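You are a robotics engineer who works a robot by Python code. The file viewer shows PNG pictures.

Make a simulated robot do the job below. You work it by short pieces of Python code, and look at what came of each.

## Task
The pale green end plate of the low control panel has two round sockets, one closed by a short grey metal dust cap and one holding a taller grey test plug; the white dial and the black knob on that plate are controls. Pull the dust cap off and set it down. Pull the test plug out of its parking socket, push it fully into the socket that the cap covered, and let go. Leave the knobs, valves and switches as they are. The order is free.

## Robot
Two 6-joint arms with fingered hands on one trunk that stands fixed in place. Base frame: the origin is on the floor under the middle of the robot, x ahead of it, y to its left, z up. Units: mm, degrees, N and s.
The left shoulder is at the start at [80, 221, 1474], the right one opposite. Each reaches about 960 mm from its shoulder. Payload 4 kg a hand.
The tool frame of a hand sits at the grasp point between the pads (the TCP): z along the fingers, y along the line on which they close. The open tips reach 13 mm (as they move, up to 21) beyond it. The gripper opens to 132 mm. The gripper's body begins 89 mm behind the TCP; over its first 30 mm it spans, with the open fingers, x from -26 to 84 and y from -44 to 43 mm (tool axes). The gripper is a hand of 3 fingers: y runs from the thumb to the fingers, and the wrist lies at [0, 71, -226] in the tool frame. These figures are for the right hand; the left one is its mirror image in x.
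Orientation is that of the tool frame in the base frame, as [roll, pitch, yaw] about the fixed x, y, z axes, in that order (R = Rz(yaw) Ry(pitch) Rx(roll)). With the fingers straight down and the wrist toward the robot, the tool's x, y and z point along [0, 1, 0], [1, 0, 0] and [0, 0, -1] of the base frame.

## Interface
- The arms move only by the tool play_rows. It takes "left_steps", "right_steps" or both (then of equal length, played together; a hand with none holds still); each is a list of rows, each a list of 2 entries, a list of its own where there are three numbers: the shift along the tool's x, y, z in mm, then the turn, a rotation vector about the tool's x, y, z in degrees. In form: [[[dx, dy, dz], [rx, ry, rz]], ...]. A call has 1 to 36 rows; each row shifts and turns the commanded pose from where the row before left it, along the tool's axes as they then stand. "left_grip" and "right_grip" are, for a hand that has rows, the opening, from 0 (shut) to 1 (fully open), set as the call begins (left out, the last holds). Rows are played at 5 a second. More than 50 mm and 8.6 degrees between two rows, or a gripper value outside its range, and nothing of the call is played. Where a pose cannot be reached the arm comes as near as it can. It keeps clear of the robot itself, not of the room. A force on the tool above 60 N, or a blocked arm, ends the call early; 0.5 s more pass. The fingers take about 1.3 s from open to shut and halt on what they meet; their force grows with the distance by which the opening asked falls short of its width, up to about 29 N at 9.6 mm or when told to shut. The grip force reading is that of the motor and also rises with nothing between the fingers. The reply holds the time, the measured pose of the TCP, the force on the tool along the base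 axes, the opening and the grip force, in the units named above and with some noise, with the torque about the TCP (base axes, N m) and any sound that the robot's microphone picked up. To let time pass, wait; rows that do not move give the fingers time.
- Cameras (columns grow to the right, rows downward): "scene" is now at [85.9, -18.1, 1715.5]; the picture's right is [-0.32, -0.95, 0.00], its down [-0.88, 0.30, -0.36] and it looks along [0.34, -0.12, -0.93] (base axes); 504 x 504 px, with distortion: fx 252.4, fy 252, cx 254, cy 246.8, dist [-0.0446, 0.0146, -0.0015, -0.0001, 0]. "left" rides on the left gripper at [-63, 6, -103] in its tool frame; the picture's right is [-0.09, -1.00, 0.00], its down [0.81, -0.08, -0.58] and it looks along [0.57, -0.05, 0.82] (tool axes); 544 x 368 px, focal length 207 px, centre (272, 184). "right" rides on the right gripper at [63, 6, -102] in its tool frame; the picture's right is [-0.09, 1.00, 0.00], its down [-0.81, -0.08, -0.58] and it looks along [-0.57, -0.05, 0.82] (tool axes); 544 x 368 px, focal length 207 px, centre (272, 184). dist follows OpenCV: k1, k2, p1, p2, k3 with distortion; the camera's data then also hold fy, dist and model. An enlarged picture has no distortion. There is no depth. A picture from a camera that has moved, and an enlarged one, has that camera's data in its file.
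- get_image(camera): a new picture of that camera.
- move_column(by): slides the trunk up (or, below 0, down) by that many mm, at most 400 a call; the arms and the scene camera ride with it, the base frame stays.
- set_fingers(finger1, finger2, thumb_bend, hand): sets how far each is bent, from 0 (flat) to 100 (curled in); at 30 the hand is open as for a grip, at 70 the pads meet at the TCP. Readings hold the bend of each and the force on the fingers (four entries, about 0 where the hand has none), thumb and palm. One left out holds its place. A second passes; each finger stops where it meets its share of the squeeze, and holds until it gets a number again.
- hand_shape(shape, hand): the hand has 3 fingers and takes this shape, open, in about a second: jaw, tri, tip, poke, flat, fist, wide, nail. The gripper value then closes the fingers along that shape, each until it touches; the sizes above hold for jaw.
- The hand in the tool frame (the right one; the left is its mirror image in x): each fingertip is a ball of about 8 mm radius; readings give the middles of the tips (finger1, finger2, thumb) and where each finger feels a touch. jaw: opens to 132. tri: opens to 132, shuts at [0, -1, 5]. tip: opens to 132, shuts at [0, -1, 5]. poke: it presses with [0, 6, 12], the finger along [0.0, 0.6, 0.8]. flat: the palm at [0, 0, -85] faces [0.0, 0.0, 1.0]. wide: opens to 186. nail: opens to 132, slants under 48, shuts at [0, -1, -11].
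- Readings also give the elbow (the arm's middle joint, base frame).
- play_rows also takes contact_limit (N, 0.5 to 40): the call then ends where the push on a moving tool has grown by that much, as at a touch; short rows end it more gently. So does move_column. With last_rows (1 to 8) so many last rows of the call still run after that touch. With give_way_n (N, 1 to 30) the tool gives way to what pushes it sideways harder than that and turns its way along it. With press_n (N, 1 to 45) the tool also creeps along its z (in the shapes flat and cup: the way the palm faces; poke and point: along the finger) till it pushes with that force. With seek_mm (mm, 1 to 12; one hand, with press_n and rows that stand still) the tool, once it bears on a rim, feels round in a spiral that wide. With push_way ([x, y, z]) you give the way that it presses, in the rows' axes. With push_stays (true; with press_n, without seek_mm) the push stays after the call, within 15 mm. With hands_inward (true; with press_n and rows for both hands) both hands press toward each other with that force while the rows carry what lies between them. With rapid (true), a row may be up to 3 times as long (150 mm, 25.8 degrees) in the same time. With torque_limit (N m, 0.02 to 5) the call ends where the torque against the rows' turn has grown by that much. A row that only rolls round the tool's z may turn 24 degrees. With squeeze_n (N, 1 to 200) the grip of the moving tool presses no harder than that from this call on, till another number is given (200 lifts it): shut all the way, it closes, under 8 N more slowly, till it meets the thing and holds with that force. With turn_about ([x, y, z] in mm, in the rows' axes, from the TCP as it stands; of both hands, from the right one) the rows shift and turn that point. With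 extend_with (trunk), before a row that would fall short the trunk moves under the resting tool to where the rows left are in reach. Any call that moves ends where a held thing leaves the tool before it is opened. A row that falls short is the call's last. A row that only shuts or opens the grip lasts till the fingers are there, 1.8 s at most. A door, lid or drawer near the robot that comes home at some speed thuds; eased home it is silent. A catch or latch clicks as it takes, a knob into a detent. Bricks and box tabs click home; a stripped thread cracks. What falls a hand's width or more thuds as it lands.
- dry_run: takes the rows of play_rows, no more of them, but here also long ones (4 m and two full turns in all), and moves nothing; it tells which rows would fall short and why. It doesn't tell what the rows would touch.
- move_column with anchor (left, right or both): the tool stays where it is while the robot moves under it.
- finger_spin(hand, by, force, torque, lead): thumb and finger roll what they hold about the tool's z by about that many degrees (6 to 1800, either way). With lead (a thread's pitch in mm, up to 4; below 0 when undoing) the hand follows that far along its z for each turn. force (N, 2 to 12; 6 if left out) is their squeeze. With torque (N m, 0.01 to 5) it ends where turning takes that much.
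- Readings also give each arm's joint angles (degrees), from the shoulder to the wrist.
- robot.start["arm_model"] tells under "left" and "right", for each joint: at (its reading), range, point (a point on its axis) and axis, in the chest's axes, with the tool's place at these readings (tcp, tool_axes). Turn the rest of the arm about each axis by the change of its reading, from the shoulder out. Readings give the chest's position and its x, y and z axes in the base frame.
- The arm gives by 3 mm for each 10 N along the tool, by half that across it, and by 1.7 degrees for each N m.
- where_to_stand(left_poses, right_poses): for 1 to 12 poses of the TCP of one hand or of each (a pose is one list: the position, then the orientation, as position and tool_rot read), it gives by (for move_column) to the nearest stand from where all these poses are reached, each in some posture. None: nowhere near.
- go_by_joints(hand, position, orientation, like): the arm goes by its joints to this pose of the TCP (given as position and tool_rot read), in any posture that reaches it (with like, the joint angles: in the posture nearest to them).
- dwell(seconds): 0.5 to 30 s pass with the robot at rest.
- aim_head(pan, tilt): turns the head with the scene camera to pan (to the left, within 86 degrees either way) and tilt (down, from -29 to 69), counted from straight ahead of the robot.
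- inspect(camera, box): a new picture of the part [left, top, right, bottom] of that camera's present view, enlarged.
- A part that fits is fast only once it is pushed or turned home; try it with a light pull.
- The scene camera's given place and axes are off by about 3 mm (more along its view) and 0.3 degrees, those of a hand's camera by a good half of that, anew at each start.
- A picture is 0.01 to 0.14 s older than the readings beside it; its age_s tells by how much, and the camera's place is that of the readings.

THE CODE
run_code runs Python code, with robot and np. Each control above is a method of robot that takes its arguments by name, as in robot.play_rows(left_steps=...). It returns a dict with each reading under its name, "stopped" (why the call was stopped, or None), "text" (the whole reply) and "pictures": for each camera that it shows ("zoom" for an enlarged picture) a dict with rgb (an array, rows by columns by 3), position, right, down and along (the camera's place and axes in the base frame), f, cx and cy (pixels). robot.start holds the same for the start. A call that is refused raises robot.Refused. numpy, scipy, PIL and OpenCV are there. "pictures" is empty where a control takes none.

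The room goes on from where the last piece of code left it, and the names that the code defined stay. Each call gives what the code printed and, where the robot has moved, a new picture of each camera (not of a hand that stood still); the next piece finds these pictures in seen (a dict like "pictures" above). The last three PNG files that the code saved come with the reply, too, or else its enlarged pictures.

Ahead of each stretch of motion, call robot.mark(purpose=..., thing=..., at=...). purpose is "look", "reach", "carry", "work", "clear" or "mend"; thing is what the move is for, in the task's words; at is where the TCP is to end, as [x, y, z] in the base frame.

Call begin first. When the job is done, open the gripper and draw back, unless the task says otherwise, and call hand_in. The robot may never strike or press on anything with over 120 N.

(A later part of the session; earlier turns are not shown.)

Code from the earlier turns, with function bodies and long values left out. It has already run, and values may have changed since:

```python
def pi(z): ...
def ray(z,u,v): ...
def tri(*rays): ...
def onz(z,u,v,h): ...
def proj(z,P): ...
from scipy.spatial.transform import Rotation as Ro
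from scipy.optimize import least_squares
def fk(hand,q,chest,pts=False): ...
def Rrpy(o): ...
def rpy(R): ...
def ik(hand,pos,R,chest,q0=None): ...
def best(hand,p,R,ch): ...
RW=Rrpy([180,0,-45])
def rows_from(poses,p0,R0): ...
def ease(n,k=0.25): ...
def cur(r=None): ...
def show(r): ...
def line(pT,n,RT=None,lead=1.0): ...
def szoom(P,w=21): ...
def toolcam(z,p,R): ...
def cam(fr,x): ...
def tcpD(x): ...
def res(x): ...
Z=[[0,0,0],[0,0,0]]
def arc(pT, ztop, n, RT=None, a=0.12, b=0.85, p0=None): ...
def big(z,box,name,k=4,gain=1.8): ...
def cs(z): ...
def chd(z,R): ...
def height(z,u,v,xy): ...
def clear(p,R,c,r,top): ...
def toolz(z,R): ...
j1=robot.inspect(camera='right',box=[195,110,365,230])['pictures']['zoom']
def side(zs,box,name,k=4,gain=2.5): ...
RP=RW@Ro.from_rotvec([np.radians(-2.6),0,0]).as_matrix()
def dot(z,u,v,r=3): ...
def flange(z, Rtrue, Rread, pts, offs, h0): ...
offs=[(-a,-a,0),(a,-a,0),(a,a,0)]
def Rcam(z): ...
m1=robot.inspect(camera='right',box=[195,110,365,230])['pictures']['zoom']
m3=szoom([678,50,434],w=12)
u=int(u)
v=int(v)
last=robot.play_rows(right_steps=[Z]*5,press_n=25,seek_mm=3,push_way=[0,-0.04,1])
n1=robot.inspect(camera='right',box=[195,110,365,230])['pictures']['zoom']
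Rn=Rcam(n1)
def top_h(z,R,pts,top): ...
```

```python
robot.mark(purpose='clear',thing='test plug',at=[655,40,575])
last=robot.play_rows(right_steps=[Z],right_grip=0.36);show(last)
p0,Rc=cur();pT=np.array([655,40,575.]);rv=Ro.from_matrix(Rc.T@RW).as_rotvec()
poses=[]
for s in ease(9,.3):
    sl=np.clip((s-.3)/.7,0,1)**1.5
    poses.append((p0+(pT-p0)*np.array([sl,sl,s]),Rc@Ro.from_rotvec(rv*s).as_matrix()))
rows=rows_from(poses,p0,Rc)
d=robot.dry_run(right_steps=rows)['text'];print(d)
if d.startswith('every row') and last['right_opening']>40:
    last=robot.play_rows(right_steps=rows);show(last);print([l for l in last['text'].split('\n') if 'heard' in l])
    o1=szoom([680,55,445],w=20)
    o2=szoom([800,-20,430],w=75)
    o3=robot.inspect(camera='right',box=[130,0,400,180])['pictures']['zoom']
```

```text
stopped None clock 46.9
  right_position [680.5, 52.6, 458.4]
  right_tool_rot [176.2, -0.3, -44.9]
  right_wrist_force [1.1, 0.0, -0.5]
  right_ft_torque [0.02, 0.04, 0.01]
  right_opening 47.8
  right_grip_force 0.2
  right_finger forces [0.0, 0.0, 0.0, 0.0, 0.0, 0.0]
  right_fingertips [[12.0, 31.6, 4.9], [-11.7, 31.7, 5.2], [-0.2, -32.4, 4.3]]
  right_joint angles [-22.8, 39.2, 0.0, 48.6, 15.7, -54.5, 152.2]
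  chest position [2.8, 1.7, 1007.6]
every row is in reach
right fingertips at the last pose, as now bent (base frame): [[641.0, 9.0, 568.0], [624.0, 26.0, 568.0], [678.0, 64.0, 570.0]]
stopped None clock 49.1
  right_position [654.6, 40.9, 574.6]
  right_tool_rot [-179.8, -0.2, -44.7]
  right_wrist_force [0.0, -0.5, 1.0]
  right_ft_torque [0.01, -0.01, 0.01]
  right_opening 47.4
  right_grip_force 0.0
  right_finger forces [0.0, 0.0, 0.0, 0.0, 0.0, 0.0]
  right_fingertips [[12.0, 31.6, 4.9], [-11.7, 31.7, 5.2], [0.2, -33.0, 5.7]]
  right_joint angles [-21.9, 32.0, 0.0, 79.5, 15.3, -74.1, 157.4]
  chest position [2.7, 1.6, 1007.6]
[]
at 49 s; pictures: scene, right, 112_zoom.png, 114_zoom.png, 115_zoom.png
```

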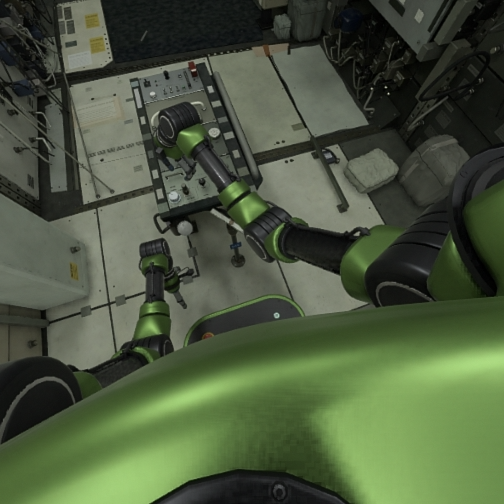

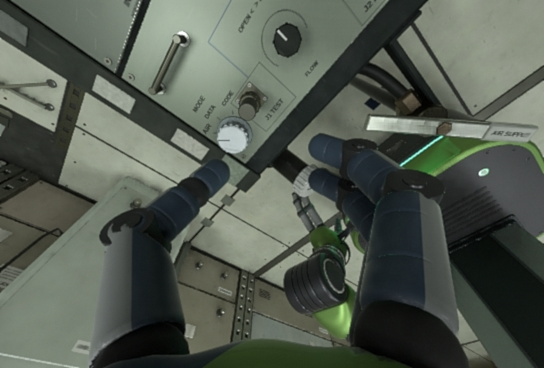

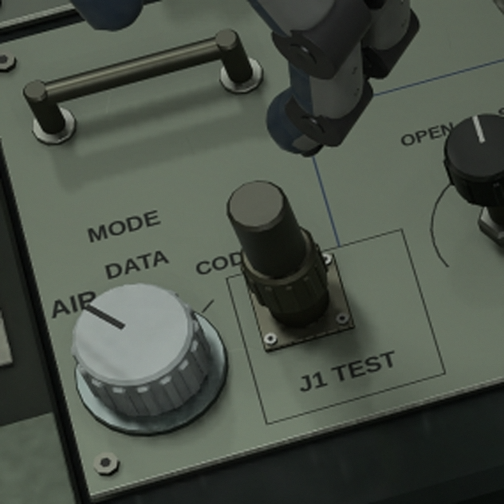

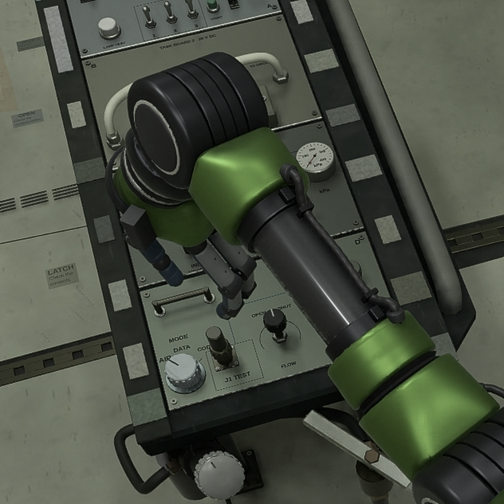

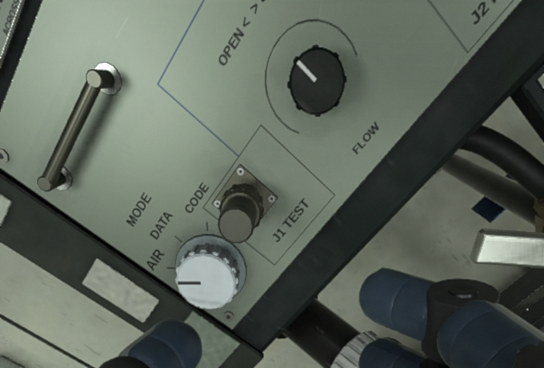

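```python
s=[onz(cs(o1),*dot(o1,u,v,2),423.2) for u,v in [(270,339),(342,318),(327,259)]]
c=(s[0]+s[2])/2;print(s,c)
print('top',height(cs(o1),256,203,c),tri(ray(cs(o1),256,203),ray(chd(o3,RW),236,224)))
o4=szoom([678,50,445],w=12)
side([o4],(150,130,350,380),'b.png',4,2.0)
```

```text
[array([666.81,  61.18, 423.2 ]), array([666.78,  38.83, 423.2 ]), array([689.18,  38.62, 423.2 ])] [677.99  49.9  423.2 ]
top [678.    49.83 472.55] (array([678.44,  49.38, 471.69]), [0.55, 0.55])
at 49 s; pictures: b.png
```

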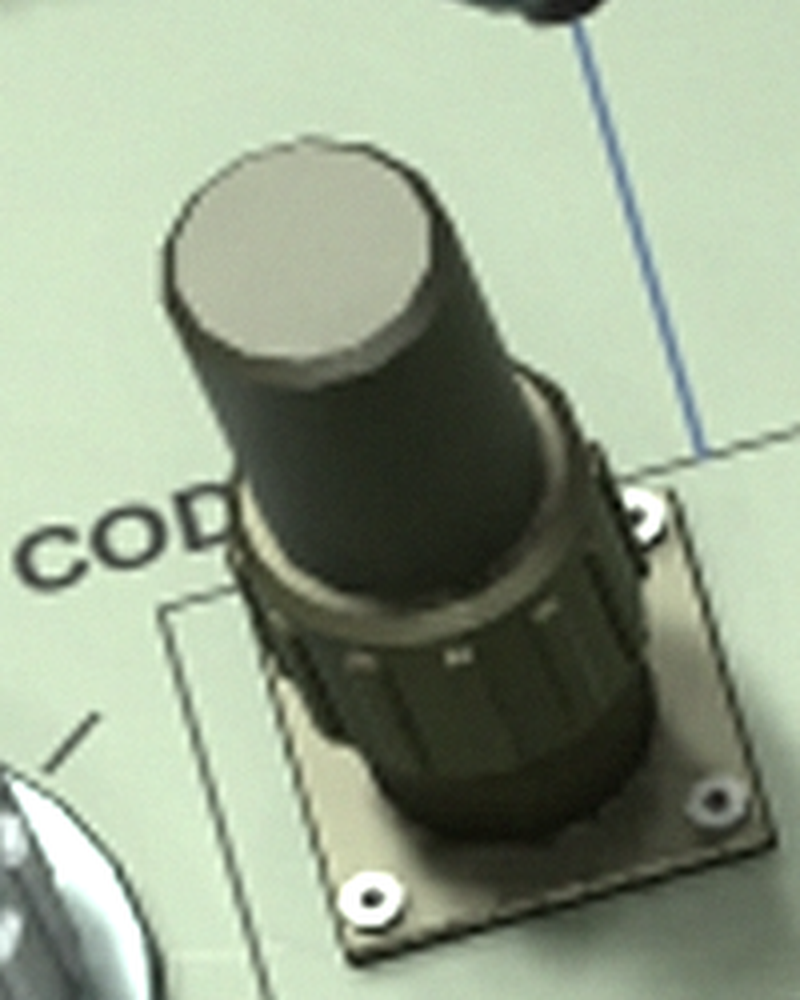

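Request:
hand_in()

```text
Handed in.
```

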